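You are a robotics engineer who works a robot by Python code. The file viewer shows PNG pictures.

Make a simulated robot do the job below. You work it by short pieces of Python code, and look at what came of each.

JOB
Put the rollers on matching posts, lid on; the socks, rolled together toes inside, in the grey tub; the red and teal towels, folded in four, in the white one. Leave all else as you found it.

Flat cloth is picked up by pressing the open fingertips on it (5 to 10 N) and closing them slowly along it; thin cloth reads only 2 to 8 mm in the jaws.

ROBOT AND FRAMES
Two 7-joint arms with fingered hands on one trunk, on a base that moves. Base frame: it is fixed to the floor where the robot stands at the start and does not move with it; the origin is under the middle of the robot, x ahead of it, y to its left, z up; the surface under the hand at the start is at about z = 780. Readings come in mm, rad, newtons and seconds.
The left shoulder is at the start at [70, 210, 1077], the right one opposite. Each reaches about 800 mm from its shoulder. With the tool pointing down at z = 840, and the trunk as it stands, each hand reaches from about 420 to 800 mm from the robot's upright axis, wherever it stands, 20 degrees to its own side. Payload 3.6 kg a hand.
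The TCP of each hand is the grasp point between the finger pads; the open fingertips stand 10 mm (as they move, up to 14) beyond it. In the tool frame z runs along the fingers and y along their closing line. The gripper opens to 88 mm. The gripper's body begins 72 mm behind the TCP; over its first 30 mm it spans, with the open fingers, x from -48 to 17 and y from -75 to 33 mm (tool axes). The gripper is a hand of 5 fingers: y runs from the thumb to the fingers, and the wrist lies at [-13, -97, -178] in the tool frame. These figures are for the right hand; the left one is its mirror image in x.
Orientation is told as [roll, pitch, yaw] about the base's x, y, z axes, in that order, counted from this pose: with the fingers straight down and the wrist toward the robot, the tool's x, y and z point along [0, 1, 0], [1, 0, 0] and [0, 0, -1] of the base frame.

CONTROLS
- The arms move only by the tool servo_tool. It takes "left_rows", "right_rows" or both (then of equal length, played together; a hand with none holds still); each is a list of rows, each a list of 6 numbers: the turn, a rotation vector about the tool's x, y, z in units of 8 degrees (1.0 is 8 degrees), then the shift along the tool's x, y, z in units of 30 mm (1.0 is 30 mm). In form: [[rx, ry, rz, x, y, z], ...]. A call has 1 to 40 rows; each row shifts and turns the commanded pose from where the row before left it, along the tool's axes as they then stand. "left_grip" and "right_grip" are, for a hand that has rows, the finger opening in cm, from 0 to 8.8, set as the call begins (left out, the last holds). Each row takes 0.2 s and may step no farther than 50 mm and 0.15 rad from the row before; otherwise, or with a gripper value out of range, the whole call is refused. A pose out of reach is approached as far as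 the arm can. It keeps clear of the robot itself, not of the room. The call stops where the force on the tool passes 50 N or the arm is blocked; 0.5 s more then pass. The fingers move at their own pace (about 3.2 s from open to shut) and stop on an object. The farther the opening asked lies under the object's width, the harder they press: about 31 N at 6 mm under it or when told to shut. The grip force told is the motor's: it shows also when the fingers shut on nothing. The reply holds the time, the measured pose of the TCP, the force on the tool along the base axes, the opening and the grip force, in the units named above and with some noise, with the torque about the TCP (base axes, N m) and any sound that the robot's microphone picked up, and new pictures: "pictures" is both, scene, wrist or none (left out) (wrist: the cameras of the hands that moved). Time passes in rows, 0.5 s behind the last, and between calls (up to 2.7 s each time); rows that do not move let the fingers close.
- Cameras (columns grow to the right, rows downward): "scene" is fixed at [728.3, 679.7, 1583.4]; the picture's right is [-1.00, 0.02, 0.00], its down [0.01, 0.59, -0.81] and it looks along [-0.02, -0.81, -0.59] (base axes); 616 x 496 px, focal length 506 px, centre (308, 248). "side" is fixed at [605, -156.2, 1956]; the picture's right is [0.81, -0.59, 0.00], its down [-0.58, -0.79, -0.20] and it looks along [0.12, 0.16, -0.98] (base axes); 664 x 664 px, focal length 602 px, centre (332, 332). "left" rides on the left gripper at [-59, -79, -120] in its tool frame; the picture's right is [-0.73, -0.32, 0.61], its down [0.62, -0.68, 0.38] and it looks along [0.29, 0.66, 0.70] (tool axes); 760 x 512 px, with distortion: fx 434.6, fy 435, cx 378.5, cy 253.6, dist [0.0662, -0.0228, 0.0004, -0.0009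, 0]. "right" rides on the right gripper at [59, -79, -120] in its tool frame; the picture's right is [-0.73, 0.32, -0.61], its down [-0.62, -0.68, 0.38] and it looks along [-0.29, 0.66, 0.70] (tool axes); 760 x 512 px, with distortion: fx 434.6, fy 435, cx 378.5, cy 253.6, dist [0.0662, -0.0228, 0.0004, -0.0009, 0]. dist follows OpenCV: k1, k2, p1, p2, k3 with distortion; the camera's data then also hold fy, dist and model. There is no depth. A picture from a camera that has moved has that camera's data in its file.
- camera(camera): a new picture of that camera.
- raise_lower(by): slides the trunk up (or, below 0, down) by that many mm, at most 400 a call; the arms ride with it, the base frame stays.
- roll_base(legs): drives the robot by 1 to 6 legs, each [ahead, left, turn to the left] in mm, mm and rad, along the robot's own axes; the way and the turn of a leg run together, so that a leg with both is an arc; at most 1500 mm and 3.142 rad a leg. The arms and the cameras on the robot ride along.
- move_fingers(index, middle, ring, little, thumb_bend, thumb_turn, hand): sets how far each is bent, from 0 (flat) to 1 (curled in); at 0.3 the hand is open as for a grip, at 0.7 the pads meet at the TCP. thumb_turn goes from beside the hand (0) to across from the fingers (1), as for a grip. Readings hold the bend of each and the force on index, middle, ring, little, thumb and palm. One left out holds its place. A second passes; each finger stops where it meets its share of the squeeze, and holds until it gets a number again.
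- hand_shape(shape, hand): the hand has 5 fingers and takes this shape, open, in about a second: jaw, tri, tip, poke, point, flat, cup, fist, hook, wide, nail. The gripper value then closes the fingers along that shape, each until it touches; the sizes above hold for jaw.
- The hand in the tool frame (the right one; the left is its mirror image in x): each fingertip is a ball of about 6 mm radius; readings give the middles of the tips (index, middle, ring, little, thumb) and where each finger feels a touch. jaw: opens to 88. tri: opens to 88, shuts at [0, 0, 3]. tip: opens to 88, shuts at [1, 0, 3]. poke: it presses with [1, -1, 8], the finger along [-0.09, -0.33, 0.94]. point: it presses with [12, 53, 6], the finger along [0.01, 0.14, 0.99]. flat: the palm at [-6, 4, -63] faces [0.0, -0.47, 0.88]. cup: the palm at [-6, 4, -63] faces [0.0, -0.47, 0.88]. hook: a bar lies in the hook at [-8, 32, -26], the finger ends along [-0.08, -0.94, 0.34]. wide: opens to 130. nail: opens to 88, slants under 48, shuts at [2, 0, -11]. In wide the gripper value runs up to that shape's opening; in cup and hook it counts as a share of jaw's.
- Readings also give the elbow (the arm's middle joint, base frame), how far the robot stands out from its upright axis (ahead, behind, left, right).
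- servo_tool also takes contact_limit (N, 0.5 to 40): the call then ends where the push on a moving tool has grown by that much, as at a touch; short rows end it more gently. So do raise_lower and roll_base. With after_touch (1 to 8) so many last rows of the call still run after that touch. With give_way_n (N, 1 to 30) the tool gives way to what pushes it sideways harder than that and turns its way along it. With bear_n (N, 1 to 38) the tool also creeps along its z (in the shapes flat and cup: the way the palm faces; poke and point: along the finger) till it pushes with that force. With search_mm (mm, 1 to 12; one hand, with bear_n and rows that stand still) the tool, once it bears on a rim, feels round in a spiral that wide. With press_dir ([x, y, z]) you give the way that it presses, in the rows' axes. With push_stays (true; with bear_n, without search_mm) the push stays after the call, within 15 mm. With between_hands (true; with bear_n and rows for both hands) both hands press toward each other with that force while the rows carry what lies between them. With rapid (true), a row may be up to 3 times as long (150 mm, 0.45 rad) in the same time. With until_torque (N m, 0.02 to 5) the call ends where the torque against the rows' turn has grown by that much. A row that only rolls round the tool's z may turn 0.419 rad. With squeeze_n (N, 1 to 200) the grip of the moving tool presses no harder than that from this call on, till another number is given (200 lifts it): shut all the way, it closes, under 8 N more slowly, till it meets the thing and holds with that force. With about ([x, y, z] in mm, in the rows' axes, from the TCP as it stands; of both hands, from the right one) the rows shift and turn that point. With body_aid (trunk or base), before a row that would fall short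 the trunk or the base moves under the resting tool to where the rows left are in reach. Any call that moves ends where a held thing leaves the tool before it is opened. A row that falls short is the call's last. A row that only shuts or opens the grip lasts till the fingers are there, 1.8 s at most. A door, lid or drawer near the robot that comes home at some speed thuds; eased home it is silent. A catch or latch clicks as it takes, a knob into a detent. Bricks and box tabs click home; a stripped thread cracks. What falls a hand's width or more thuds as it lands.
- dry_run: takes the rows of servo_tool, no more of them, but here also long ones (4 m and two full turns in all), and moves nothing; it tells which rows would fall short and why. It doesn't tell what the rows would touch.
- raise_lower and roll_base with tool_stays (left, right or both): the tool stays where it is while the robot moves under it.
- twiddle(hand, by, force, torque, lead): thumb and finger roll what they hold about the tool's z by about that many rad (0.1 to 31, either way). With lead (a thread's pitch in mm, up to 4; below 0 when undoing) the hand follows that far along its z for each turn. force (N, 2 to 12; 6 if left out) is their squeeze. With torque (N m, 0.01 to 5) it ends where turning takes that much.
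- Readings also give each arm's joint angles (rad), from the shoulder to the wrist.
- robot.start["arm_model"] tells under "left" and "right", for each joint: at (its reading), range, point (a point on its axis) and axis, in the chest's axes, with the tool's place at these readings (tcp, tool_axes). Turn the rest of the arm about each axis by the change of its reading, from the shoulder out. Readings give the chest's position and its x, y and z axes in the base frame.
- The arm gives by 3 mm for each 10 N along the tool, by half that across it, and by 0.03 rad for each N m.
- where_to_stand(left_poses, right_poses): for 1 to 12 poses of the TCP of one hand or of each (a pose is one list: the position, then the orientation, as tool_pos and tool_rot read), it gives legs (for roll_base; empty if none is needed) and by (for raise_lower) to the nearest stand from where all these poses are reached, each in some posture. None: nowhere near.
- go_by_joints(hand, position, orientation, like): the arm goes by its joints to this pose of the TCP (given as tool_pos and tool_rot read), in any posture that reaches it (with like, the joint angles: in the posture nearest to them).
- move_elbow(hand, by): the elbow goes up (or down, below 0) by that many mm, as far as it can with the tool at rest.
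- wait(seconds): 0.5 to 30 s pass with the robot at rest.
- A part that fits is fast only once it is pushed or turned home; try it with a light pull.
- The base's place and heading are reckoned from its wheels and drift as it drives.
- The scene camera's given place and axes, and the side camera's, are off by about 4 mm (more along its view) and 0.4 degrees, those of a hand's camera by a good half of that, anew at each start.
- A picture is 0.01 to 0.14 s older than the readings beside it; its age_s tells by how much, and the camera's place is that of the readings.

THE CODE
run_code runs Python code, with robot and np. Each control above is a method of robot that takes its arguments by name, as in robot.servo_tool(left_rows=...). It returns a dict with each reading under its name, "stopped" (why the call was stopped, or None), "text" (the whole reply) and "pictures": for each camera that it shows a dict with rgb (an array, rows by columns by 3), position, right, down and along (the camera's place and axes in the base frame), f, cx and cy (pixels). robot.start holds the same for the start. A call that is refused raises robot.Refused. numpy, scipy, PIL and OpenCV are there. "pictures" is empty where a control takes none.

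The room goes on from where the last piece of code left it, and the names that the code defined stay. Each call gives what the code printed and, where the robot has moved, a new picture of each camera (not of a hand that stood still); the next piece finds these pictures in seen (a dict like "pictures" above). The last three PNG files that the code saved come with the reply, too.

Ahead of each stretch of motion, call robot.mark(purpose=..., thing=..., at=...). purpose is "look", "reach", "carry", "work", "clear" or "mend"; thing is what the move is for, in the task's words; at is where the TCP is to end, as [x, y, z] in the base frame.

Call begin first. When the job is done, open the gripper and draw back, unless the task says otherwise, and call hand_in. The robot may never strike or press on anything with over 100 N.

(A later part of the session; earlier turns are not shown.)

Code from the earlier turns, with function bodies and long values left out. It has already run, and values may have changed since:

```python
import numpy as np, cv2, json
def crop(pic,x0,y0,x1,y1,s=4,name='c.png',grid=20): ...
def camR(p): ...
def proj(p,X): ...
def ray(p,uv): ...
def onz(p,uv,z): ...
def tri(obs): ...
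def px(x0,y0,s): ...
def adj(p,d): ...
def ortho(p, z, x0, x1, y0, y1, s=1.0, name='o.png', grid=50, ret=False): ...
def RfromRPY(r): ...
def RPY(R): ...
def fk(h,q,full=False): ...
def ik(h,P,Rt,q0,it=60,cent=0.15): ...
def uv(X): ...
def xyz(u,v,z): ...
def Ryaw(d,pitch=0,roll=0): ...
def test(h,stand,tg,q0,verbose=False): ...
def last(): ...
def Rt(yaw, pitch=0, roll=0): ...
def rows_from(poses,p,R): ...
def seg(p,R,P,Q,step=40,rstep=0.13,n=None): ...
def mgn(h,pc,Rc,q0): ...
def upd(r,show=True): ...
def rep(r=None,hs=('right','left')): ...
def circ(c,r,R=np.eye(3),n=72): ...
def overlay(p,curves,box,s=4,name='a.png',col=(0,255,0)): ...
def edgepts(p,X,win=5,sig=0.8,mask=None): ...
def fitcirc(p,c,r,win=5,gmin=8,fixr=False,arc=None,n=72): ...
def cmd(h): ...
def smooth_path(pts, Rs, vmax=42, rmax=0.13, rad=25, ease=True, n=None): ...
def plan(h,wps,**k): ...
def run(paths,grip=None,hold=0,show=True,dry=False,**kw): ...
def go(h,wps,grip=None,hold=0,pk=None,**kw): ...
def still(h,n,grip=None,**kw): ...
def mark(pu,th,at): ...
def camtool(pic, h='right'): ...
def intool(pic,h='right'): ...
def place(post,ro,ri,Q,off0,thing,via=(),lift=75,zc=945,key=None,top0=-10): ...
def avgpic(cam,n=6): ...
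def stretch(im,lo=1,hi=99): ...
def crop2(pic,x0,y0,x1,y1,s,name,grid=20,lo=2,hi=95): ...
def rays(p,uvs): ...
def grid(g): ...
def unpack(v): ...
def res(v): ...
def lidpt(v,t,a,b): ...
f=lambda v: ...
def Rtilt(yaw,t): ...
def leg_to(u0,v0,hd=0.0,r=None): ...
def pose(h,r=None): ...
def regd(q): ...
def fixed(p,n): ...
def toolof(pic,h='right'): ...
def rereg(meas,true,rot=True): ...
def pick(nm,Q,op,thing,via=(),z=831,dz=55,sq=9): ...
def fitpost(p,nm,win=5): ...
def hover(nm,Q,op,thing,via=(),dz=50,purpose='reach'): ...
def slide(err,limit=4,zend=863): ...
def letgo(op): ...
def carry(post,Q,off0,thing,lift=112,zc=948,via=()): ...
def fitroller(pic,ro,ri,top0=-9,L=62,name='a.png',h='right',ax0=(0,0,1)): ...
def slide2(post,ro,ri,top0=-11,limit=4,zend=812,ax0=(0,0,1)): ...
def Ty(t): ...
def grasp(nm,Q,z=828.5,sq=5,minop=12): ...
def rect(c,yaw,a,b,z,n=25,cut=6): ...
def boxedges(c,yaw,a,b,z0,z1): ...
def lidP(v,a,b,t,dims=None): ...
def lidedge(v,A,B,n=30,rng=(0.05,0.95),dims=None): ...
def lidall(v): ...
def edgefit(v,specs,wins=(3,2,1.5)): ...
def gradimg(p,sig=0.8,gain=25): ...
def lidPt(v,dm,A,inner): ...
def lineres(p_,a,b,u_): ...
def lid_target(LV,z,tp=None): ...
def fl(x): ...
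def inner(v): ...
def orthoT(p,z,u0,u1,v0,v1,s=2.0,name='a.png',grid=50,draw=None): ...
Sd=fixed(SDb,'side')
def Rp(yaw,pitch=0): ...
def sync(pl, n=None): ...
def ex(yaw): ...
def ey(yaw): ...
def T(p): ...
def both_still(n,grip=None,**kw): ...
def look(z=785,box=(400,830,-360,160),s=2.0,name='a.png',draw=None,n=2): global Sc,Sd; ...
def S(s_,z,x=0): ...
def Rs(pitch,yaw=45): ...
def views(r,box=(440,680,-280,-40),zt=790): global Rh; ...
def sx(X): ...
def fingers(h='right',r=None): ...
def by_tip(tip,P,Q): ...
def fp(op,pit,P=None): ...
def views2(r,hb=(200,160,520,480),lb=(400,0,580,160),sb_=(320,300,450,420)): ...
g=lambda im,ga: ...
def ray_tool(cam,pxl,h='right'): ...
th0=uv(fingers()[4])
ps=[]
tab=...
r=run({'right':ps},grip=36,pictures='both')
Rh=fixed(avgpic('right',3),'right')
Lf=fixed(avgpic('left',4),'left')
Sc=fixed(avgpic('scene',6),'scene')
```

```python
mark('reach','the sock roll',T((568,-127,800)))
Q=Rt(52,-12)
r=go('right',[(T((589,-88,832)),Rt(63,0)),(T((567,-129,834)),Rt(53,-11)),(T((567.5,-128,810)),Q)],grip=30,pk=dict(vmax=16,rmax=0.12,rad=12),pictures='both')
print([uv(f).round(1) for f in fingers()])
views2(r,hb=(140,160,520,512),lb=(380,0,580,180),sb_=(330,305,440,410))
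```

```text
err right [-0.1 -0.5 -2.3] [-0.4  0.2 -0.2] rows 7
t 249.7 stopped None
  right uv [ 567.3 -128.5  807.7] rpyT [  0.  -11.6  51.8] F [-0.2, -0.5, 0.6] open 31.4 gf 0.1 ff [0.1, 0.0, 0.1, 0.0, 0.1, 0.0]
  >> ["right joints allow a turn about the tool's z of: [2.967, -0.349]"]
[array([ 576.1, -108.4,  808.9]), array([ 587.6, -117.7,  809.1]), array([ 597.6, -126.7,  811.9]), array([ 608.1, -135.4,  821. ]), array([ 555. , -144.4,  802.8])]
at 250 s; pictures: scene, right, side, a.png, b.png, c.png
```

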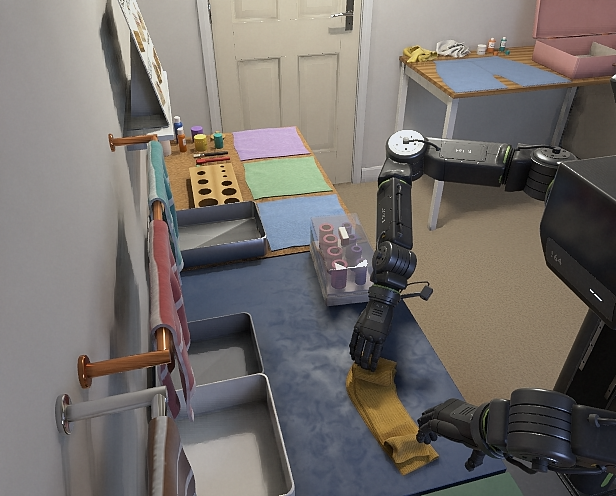

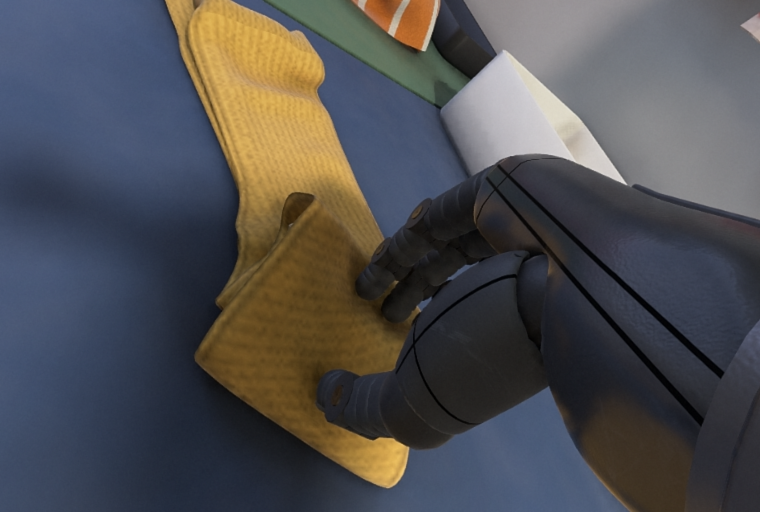

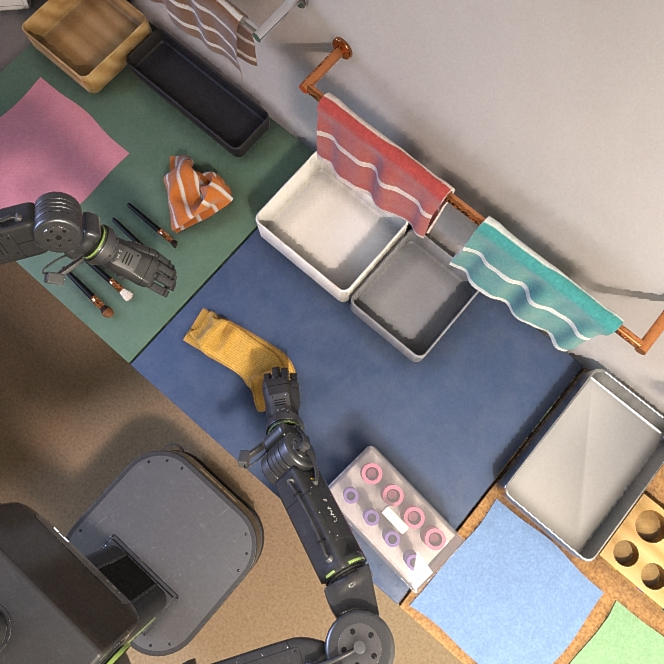

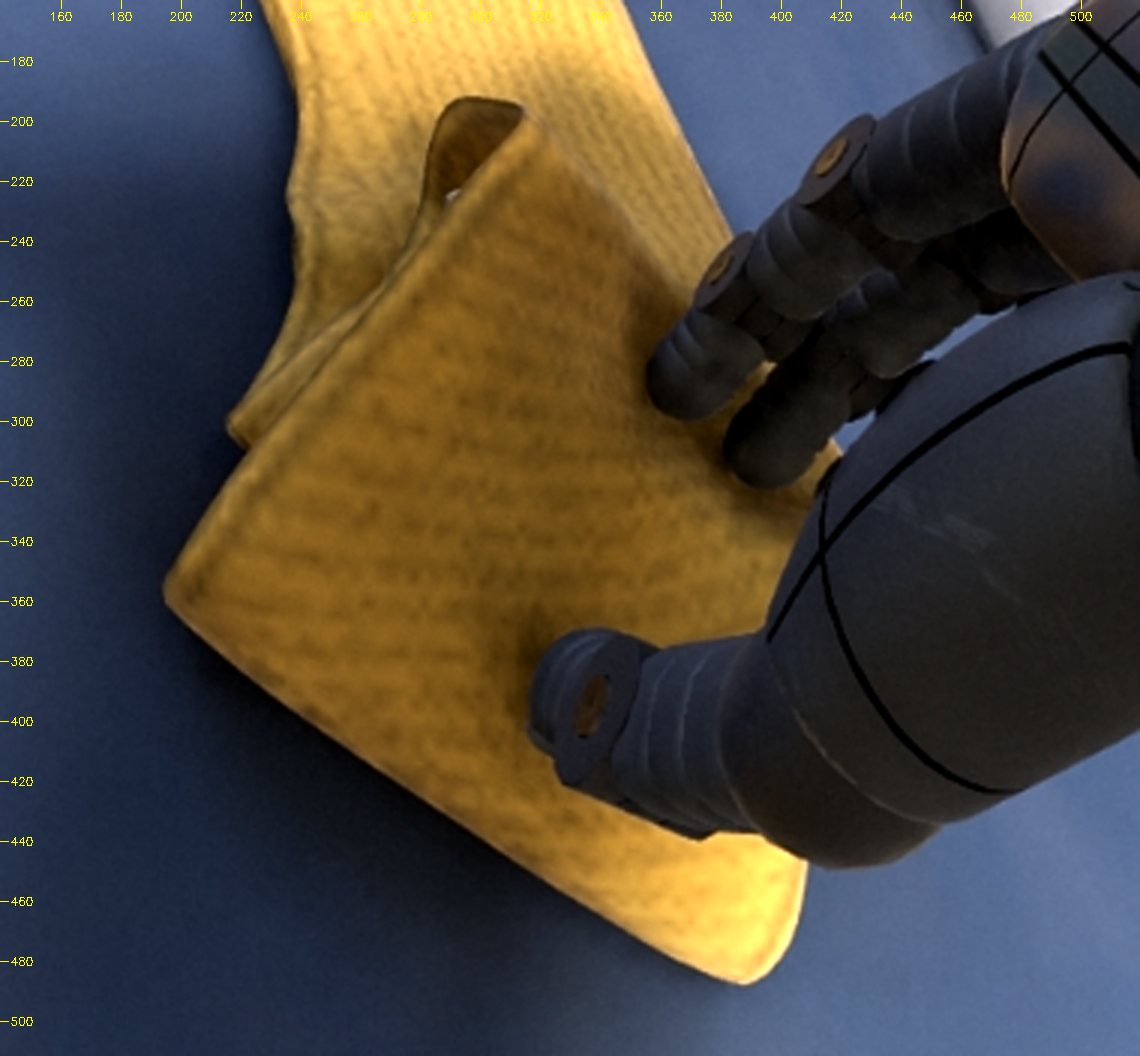

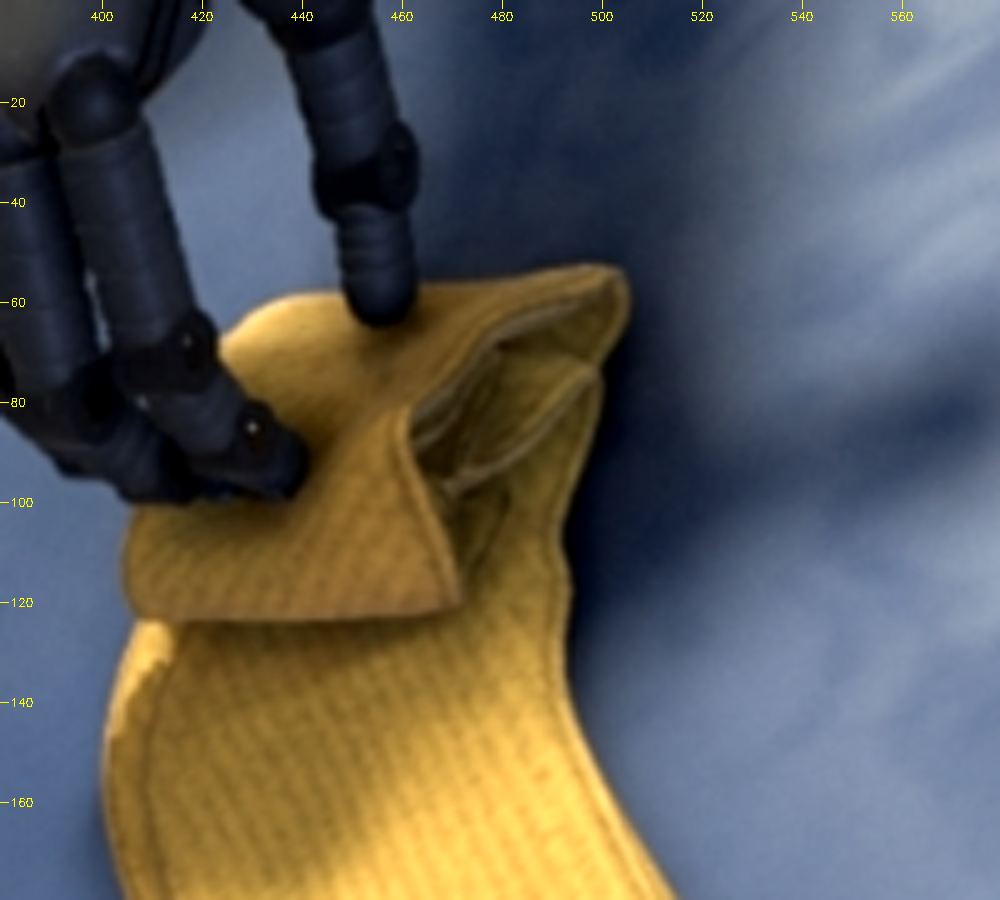

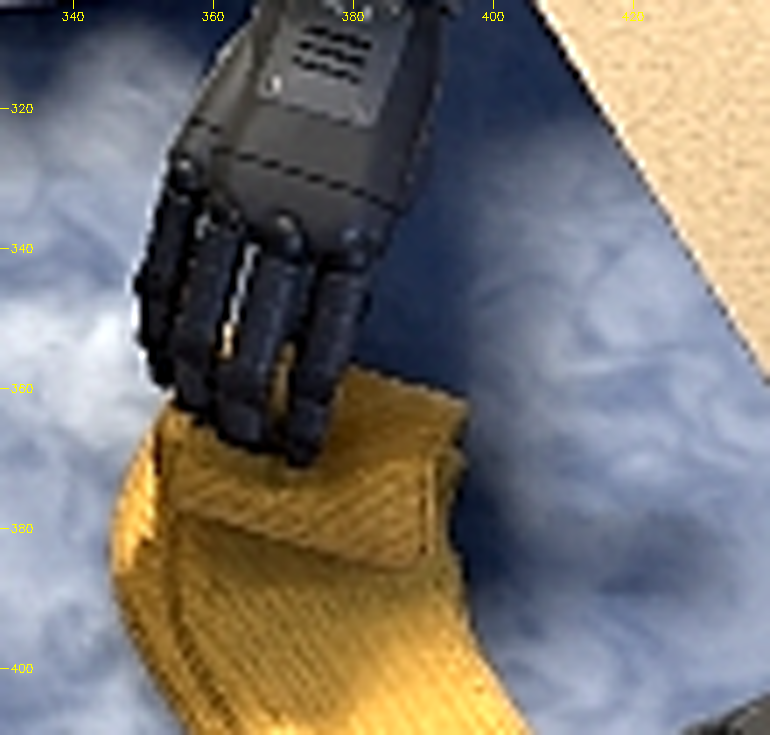

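```python
r=still('right',7,bear_n=5)
print([uv(f).round(1) for f in fingers()])
pc,Rc=cmd('right'); fw=T(ey(52))
ps=[(pc+fw*min(14,2.0*(i_+1)),Rc) for i_ in range(10)]
r=run({'right':ps},grip=0,bear_n=4.5,squeeze_n=7.5,pictures='both')
print([uv(f).round(1) for f in fingers()])
views2(r,hb=(140,160,520,512),lb=(380,0,580,180),sb_=(330,305,440,410))
```

```text
err right [ 0.7  1.  -7.5] [-0.3  0.1 -0.2] rows 7
t 251.3 stopped None
  right uv [ 568.4 -127.2  802.5] rpyT [  0.  -11.7  51.8] F [-0.4, -0.5, 1.4] open 31.4 gf 0.0 ff [0.0, 0.0, 0.1, 0.0, 0.0, 0.1]
  >> ["right joints allow a turn about the tool's z of: [2.967, -0.175]"]
[array([ 577.2, -107.1,  803.7]), array([ 588.7, -116.4,  803.9]), array([ 598.7, -125.4,  806.8]), array([ 609.2, -134.1,  815.8]), array([ 556.2, -143.1,  797.5])]
  err right [-0.4  0.3  0.5] [-0.1  0.   0.1] rows 10
t 253.7 stopped None
  right uv [ 576.7 -115.8  803. ] rpyT [  0.  -11.6  51.8] F [-1.0, -1.9, 3.7] open 0.0 gf 7.1 ff [0.0, 0.0, 0.0, 0.0, 0.0, 0.0]
  >> ["right joints allow a turn about the tool's z of: [2.967, -0.175]"]
[array([ 575.5, -109.7,  800.2]), array([ 587.1, -119.1,  799.2]), array([ 595.4, -130.3,  802.1]), array([ 603.8, -140.1,  813.9]), array([ 570.7, -124.9,  796.5])]
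at 254 s; pictures: scene, right, side, a.png, b.png, c.png
```

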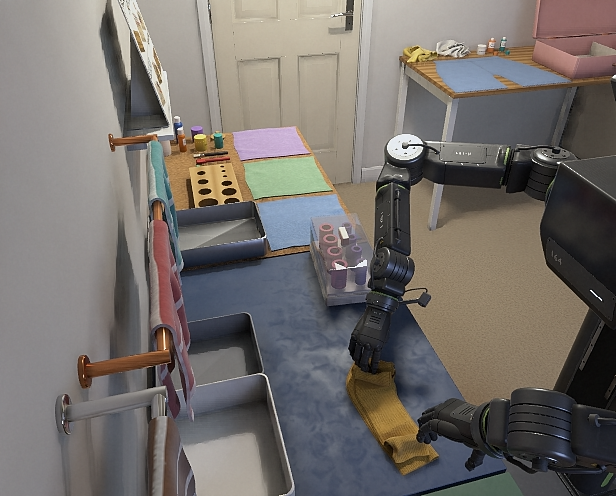

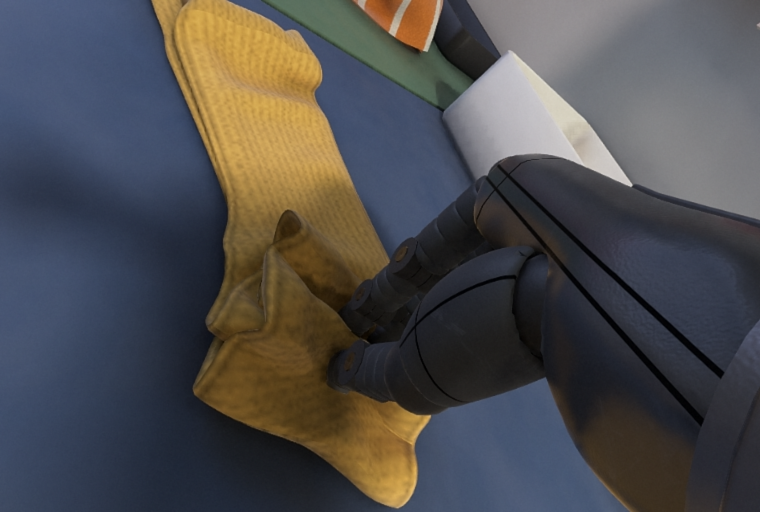

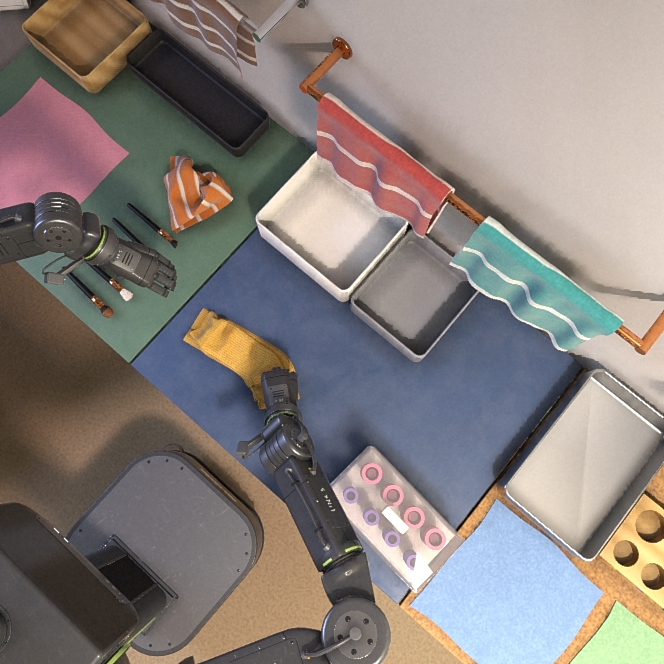

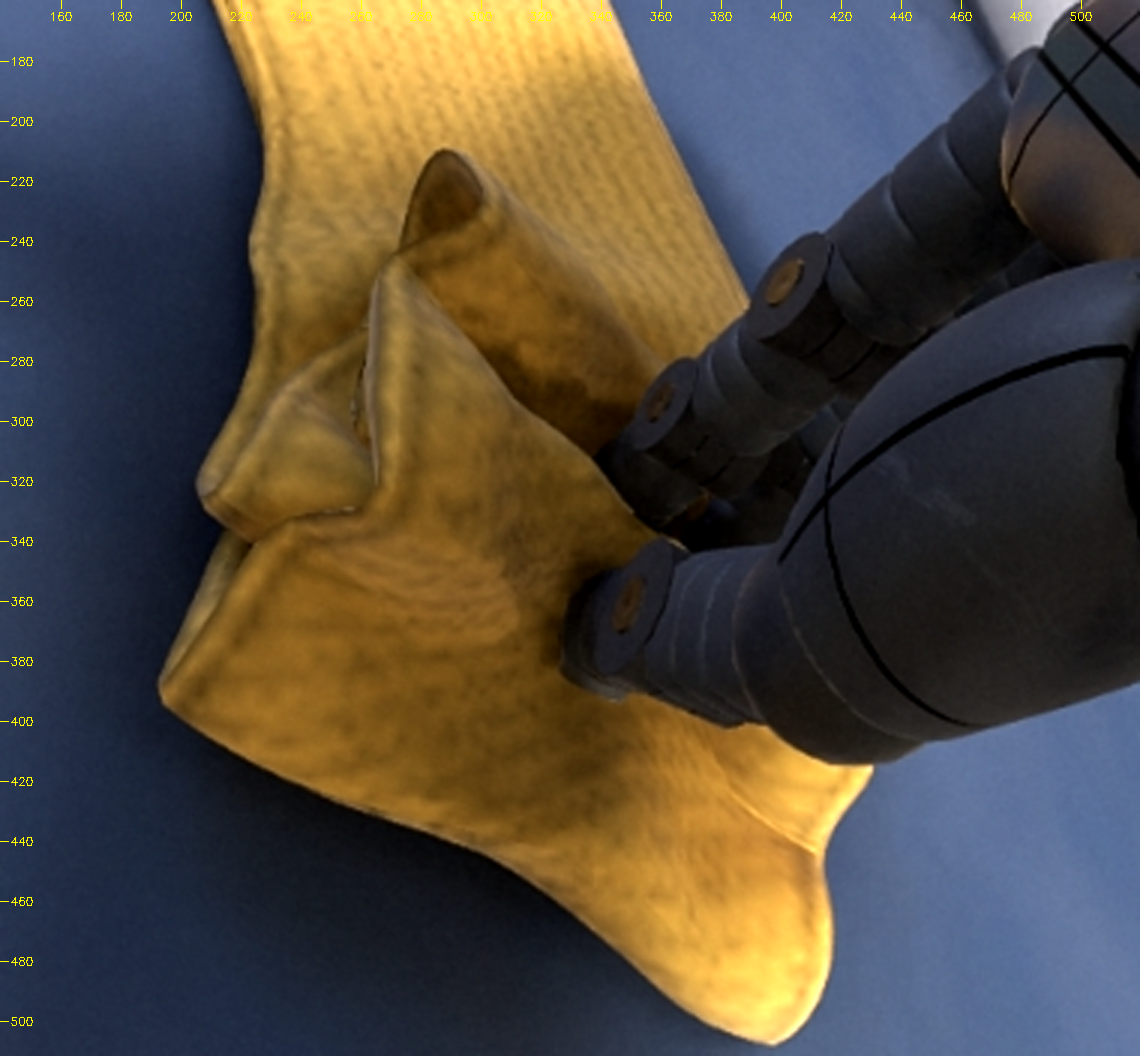

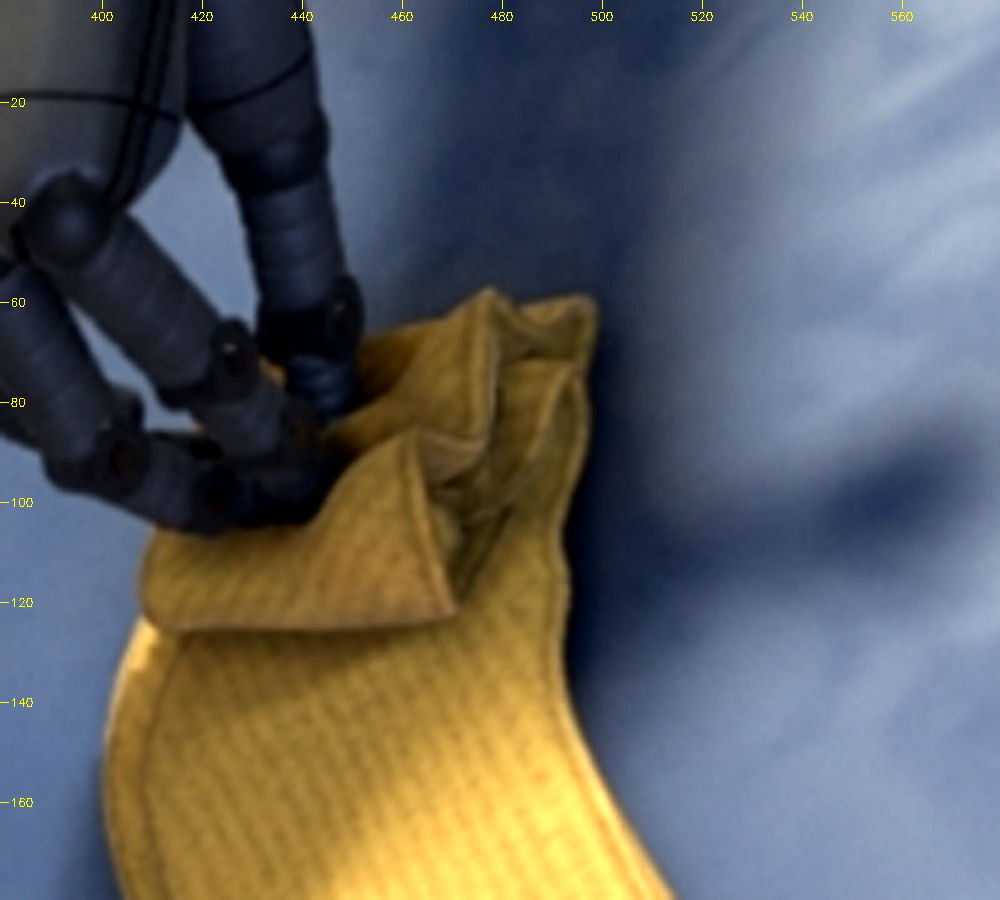

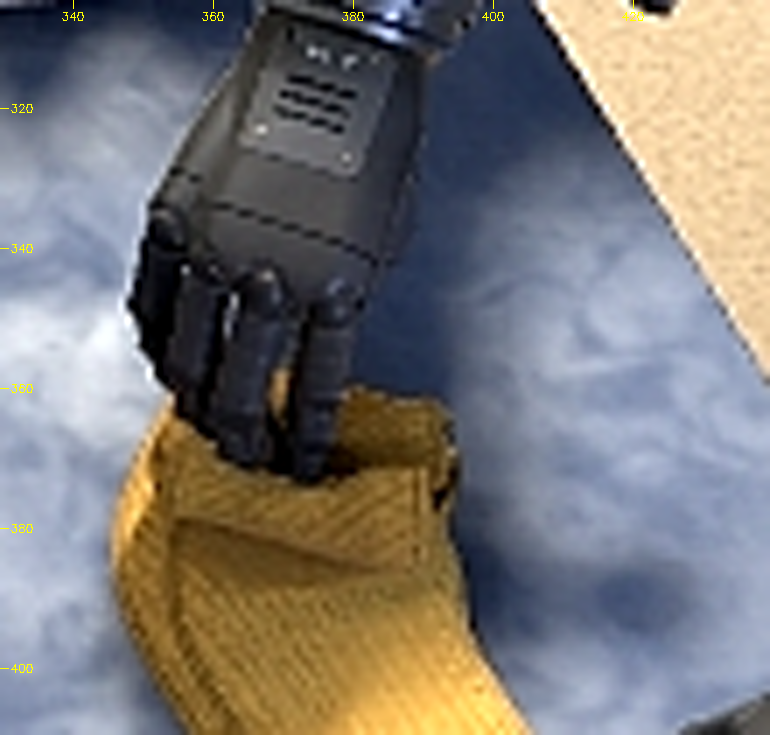

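```python
for yw,pt in [(92,45),(92,38),(85,45),(96,35),(96,30)]:
    ps=plan('right',[(T((580,-108,824)),Rt(56,-6)),(T((586,-80,838)),Rt(74,14)),(T((585,-52,826)),Rt(yw-4,pt-10)),(T((583,-38,810)),Rt(yw,pt))],vmax=10,rmax=0.12)
    print(yw,pt,run({'right':ps},dry=True)[:260].replace('\n',' | '))
print(uv(pose('left')[0]), [uv(f).round() for f in fingers('left')])
```

```text
92 45 every row is in reach | right fingertips at the last pose, as now bent (base frame): [[577.0, 96.0, 804.0], [591.0, 99.0, 804.0], [604.0, 103.0, 808.0], [614.0, 114.0, 817.0], [585.0, 87.0, 814.0]]
92 38 every row is in reach | right fingertips at the last pose, as now bent (base frame): [[576.0, 96.0, 804.0], [591.0, 100.0, 804.0], [605.0, 103.0, 808.0], [614.0, 114.0, 818.0], [585.0, 86.0, 813.0]]
85 45 every row is in reach | right fingertips at the last pose, as now bent (base frame): [[576.0, 96.0, 804.0], [591.0, 99.0, 804.0], [605.0, 100.0, 808.0], [616.0, 110.0, 817.0], [584.0, 87.0, 814.0]]
96 35 every row is in reach | right fingertips at the last pose, as now bent (base frame): [[576.0, 96.0, 804.0], [590.0, 101.0, 804.0], [604.0, 105.0, 808.0], [613.0, 115.0, 818.0], [586.0, 86.0, 812.0]]
96 30 every row is in reach | right fingertips at the last pose, as now bent (base frame): [[576.0, 97.0, 804.0], [590.0, 102.0, 804.0], [604.0, 105.0, 808.0], [613.0, 115.0, 818.0], [586.0, 86.0, 811.0]]
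[559.97 150.26 930.3 ] [array([565., 120., 927.]), array([579., 125., 927.]), array([592., 130., 930.]), array([604., 131., 941.]), array([550., 178., 927.])]
at 254 s; pictures: scene, side
```

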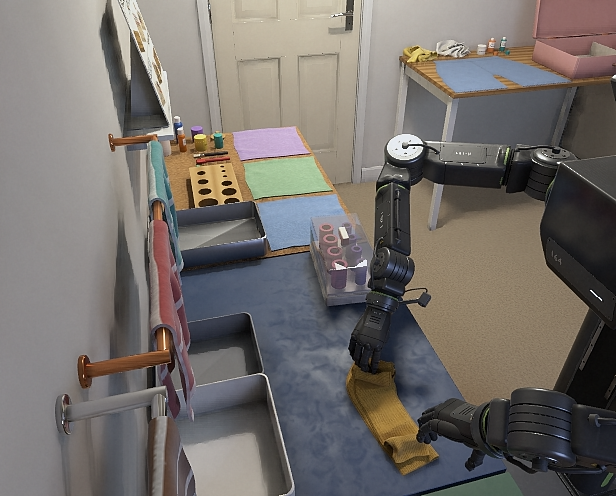

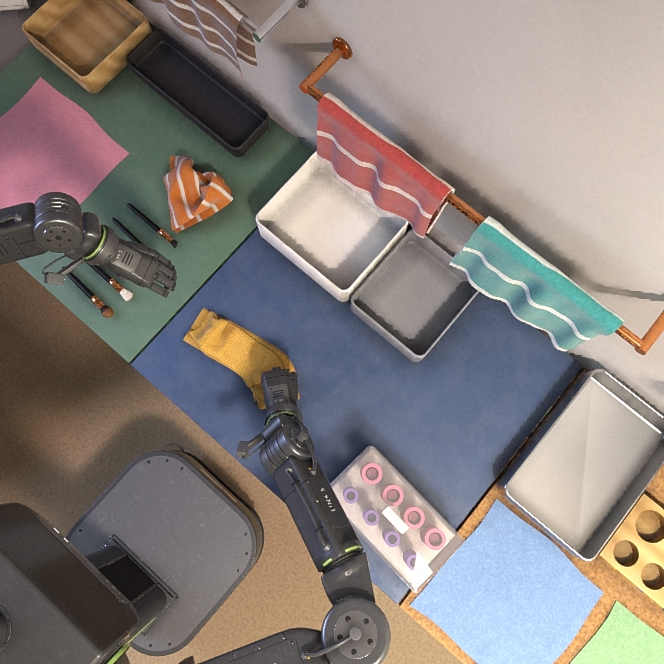

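```python
mark('work','roll the socks (third turn, over the heel)',T((582,-40,809)))
r=go('right',[(T((580,-108,822)),Rt(56,-6)),(T((586,-80,836)),Rt(74,14)),(T((585,-54,826)),Rt(88,35)),(T((582,-40,812)),Rt(92,45))],pk=dict(vmax=10,rmax=0.11),pictures='both')
print([uv(f).round(1) for f in fingers()])
views2(r,hb=(100,140,520,512),lb=(370,20,590,220),sb_=(330,325,440,430))
```

```text
err right [ 1.2  0.3 -1.2] [ 0.4 -0.3 -0.3] rows 14
t 258.1 stopped None
  right uv [583.2 -40.  810.8] rpyT [-0.5 44.7 91.4] F [-2.0, 0.7, 0.7] open 0.0 gf 7.3 ff [0.0, 0.0, 0.1, 0.0, 0.0, 0.0]
  >> ["right joints allow a turn about the tool's z of: [1.396, 0.0]"]
[array([577.7, -41.9, 806. ]), array([593.5, -40.7, 805.6]), array([605.8, -40.6, 810.5]), array([619.2, -31.2, 819. ]), array([583.6, -51.3, 815.2])]
at 258 s; pictures: scene, right, side, a.png, b.png, c.png
```

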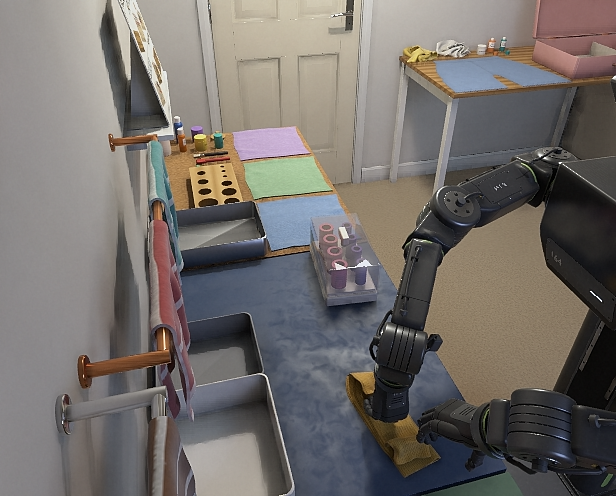

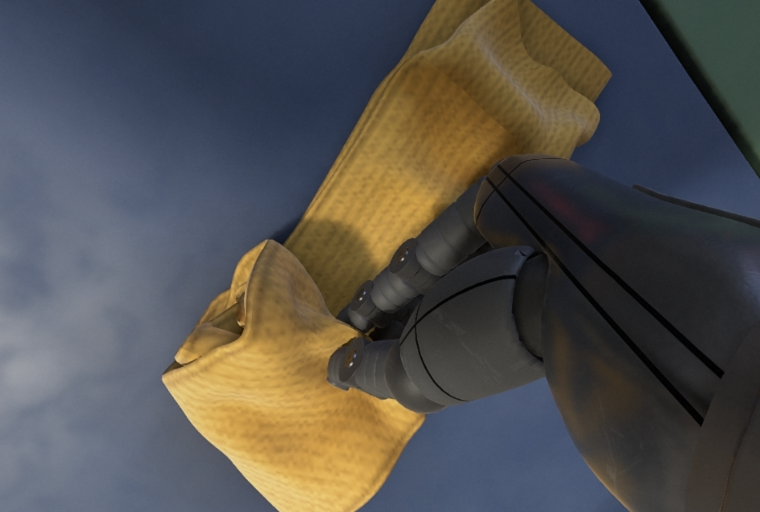

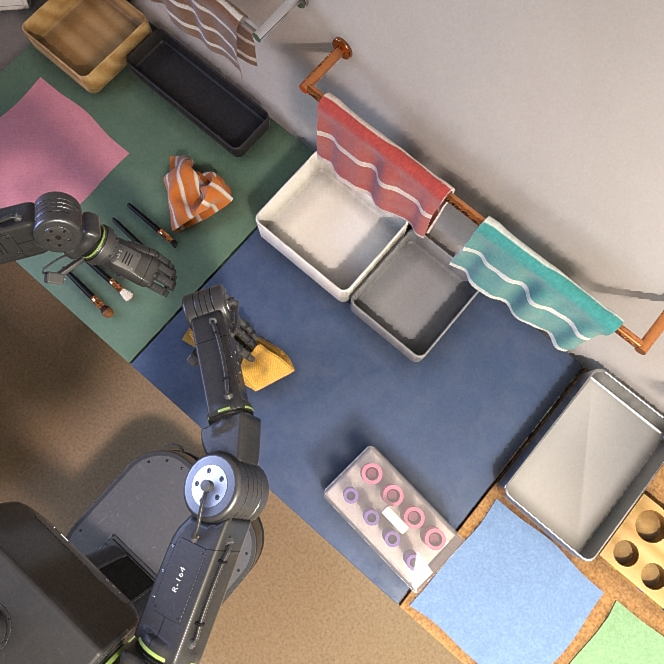

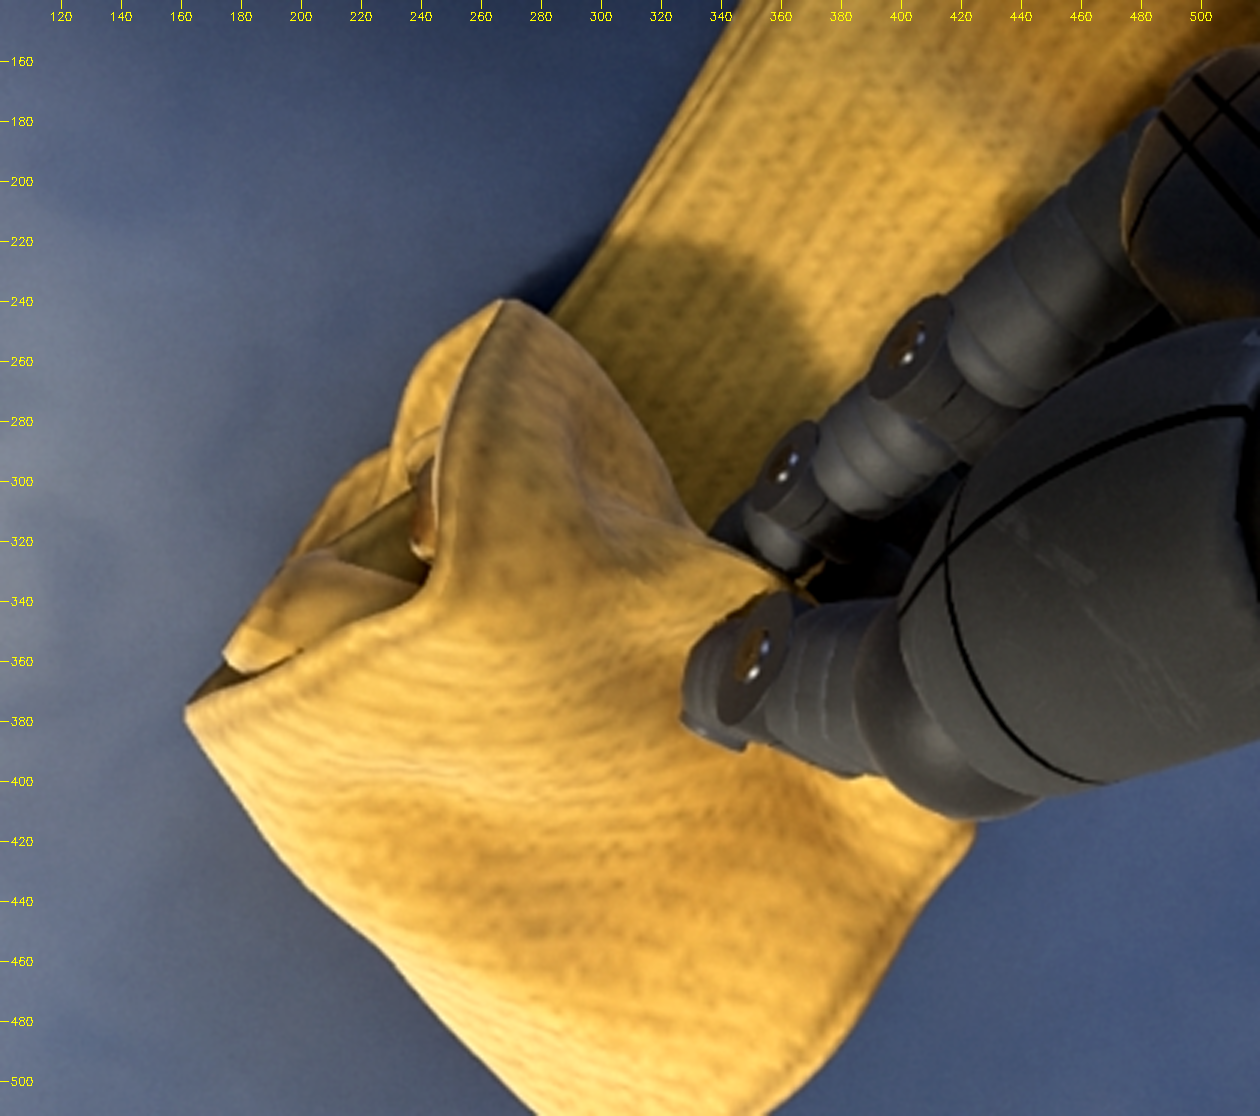

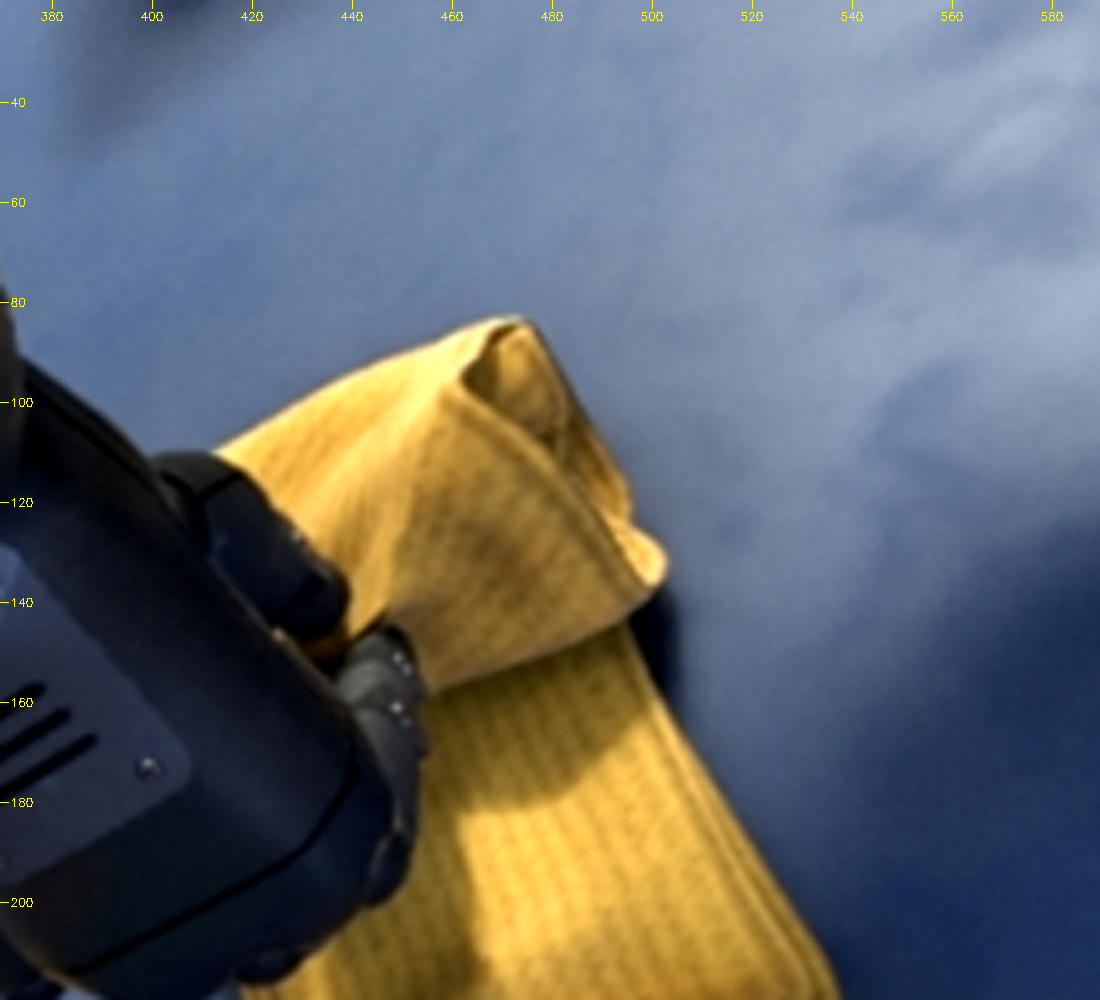

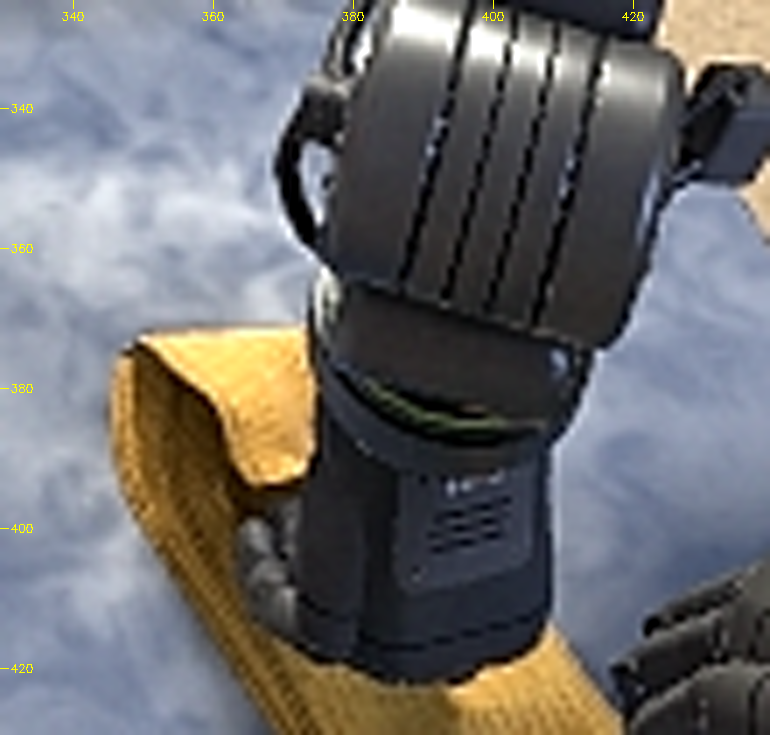

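```python
Rh=fixed(avgpic('right',3),'right'); Lf=fixed(avgpic('left',4),'left'); Sc=fixed(avgpic('scene',6),'scene')
_=look(797,(470,680,-200,130),3.5,'c.png',n=5)
_=orthoT(Rh,783,470,680,-140,130,4,'a.png',grid=20)
for nm,l_ in [('front-left',[(Rh,(267,240)),(Lf,(497,139))]),('back-left',[(Rh,(162,376)),(Lf,(472,84)),(Sd,(252,390))]),('back-right',[(Sc,(347,375)),(Sd,(294,369))])]:
    X_=tri(l_); X_=X_[0] if isinstance(X_,tuple) else X_
    print(nm,uv(X_).round(1))
for yw,pt,vv in [(100,45,25),(100,38,25),(100,30,25),(100,30,60),(100,20,90)]:
    ps=plan('right',[(T((586,-40,850)),Rt(92,10)),(T((586,-75,820)),Rt(90,-10)),(T((580,vv-40,840)),Rt(96,pt-25)),(T((572,vv,812)),Rt(yw,pt))],vmax=20,rmax=0.14)
    print(yw,pt,vv,run({'right':ps},dry=True)[:300].replace('\n',' | '))
```

```text
front-left [539.7 -40.  790.9]
back-left [543.  -93.3 806.1]
back-right [ 625.6 -124.7  785. ]
100 45 25 right hand would fall short: row 14, 15 (row 14: joint 2, 6 at its end (1 is at the shoulder); short by 4.0 mm and 0.035 rad; no clear posture reaches the last pose from here; it does with the base 100.0 mm ahead and 0.0 to the left; it does with the tool turned by [0.227, -0.052, 0.14] rad about th
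100 38 25 every row is in reach | right fingertips at the last pose, as now bent (base frame): [[552.0, 154.0, 807.0], [566.0, 160.0, 806.0], [578.0, 164.0, 811.0], [587.0, 177.0, 820.0], [561.0, 146.0, 815.0]]
100 30 25 every row is in reach | right fingertips at the last pose, as now bent (base frame): [[552.0, 154.0, 806.0], [565.0, 161.0, 806.0], [578.0, 164.0, 811.0], [587.0, 176.0, 821.0], [561.0, 146.0, 813.0]]
100 30 60 right hand would fall short: row 16 (row 16: joint 2, 6 at its end (1 is at the shoulder); short by 3.0 mm and 0.017 rad; no clear posture reaches the last pose from here; it does with the base 100.0 mm ahead and 0.0 to the left; it does with the tool turned by [0.227, -0.07, 0.087] rad about the ba
100 20 90 right hand would fall short: row 17 (row 17: joint 2 at its end (1 is at the shoulder); short by 4.0 mm and 0.035 rad; no clear posture reaches the last pose from here; it does with the base 100.0 mm ahead and 0.0 to the left; it does with the tool turned by [0.244, -0.087, 0.07] rad about the base
at 258 s; pictures: scene, side, c.png, a.png
```

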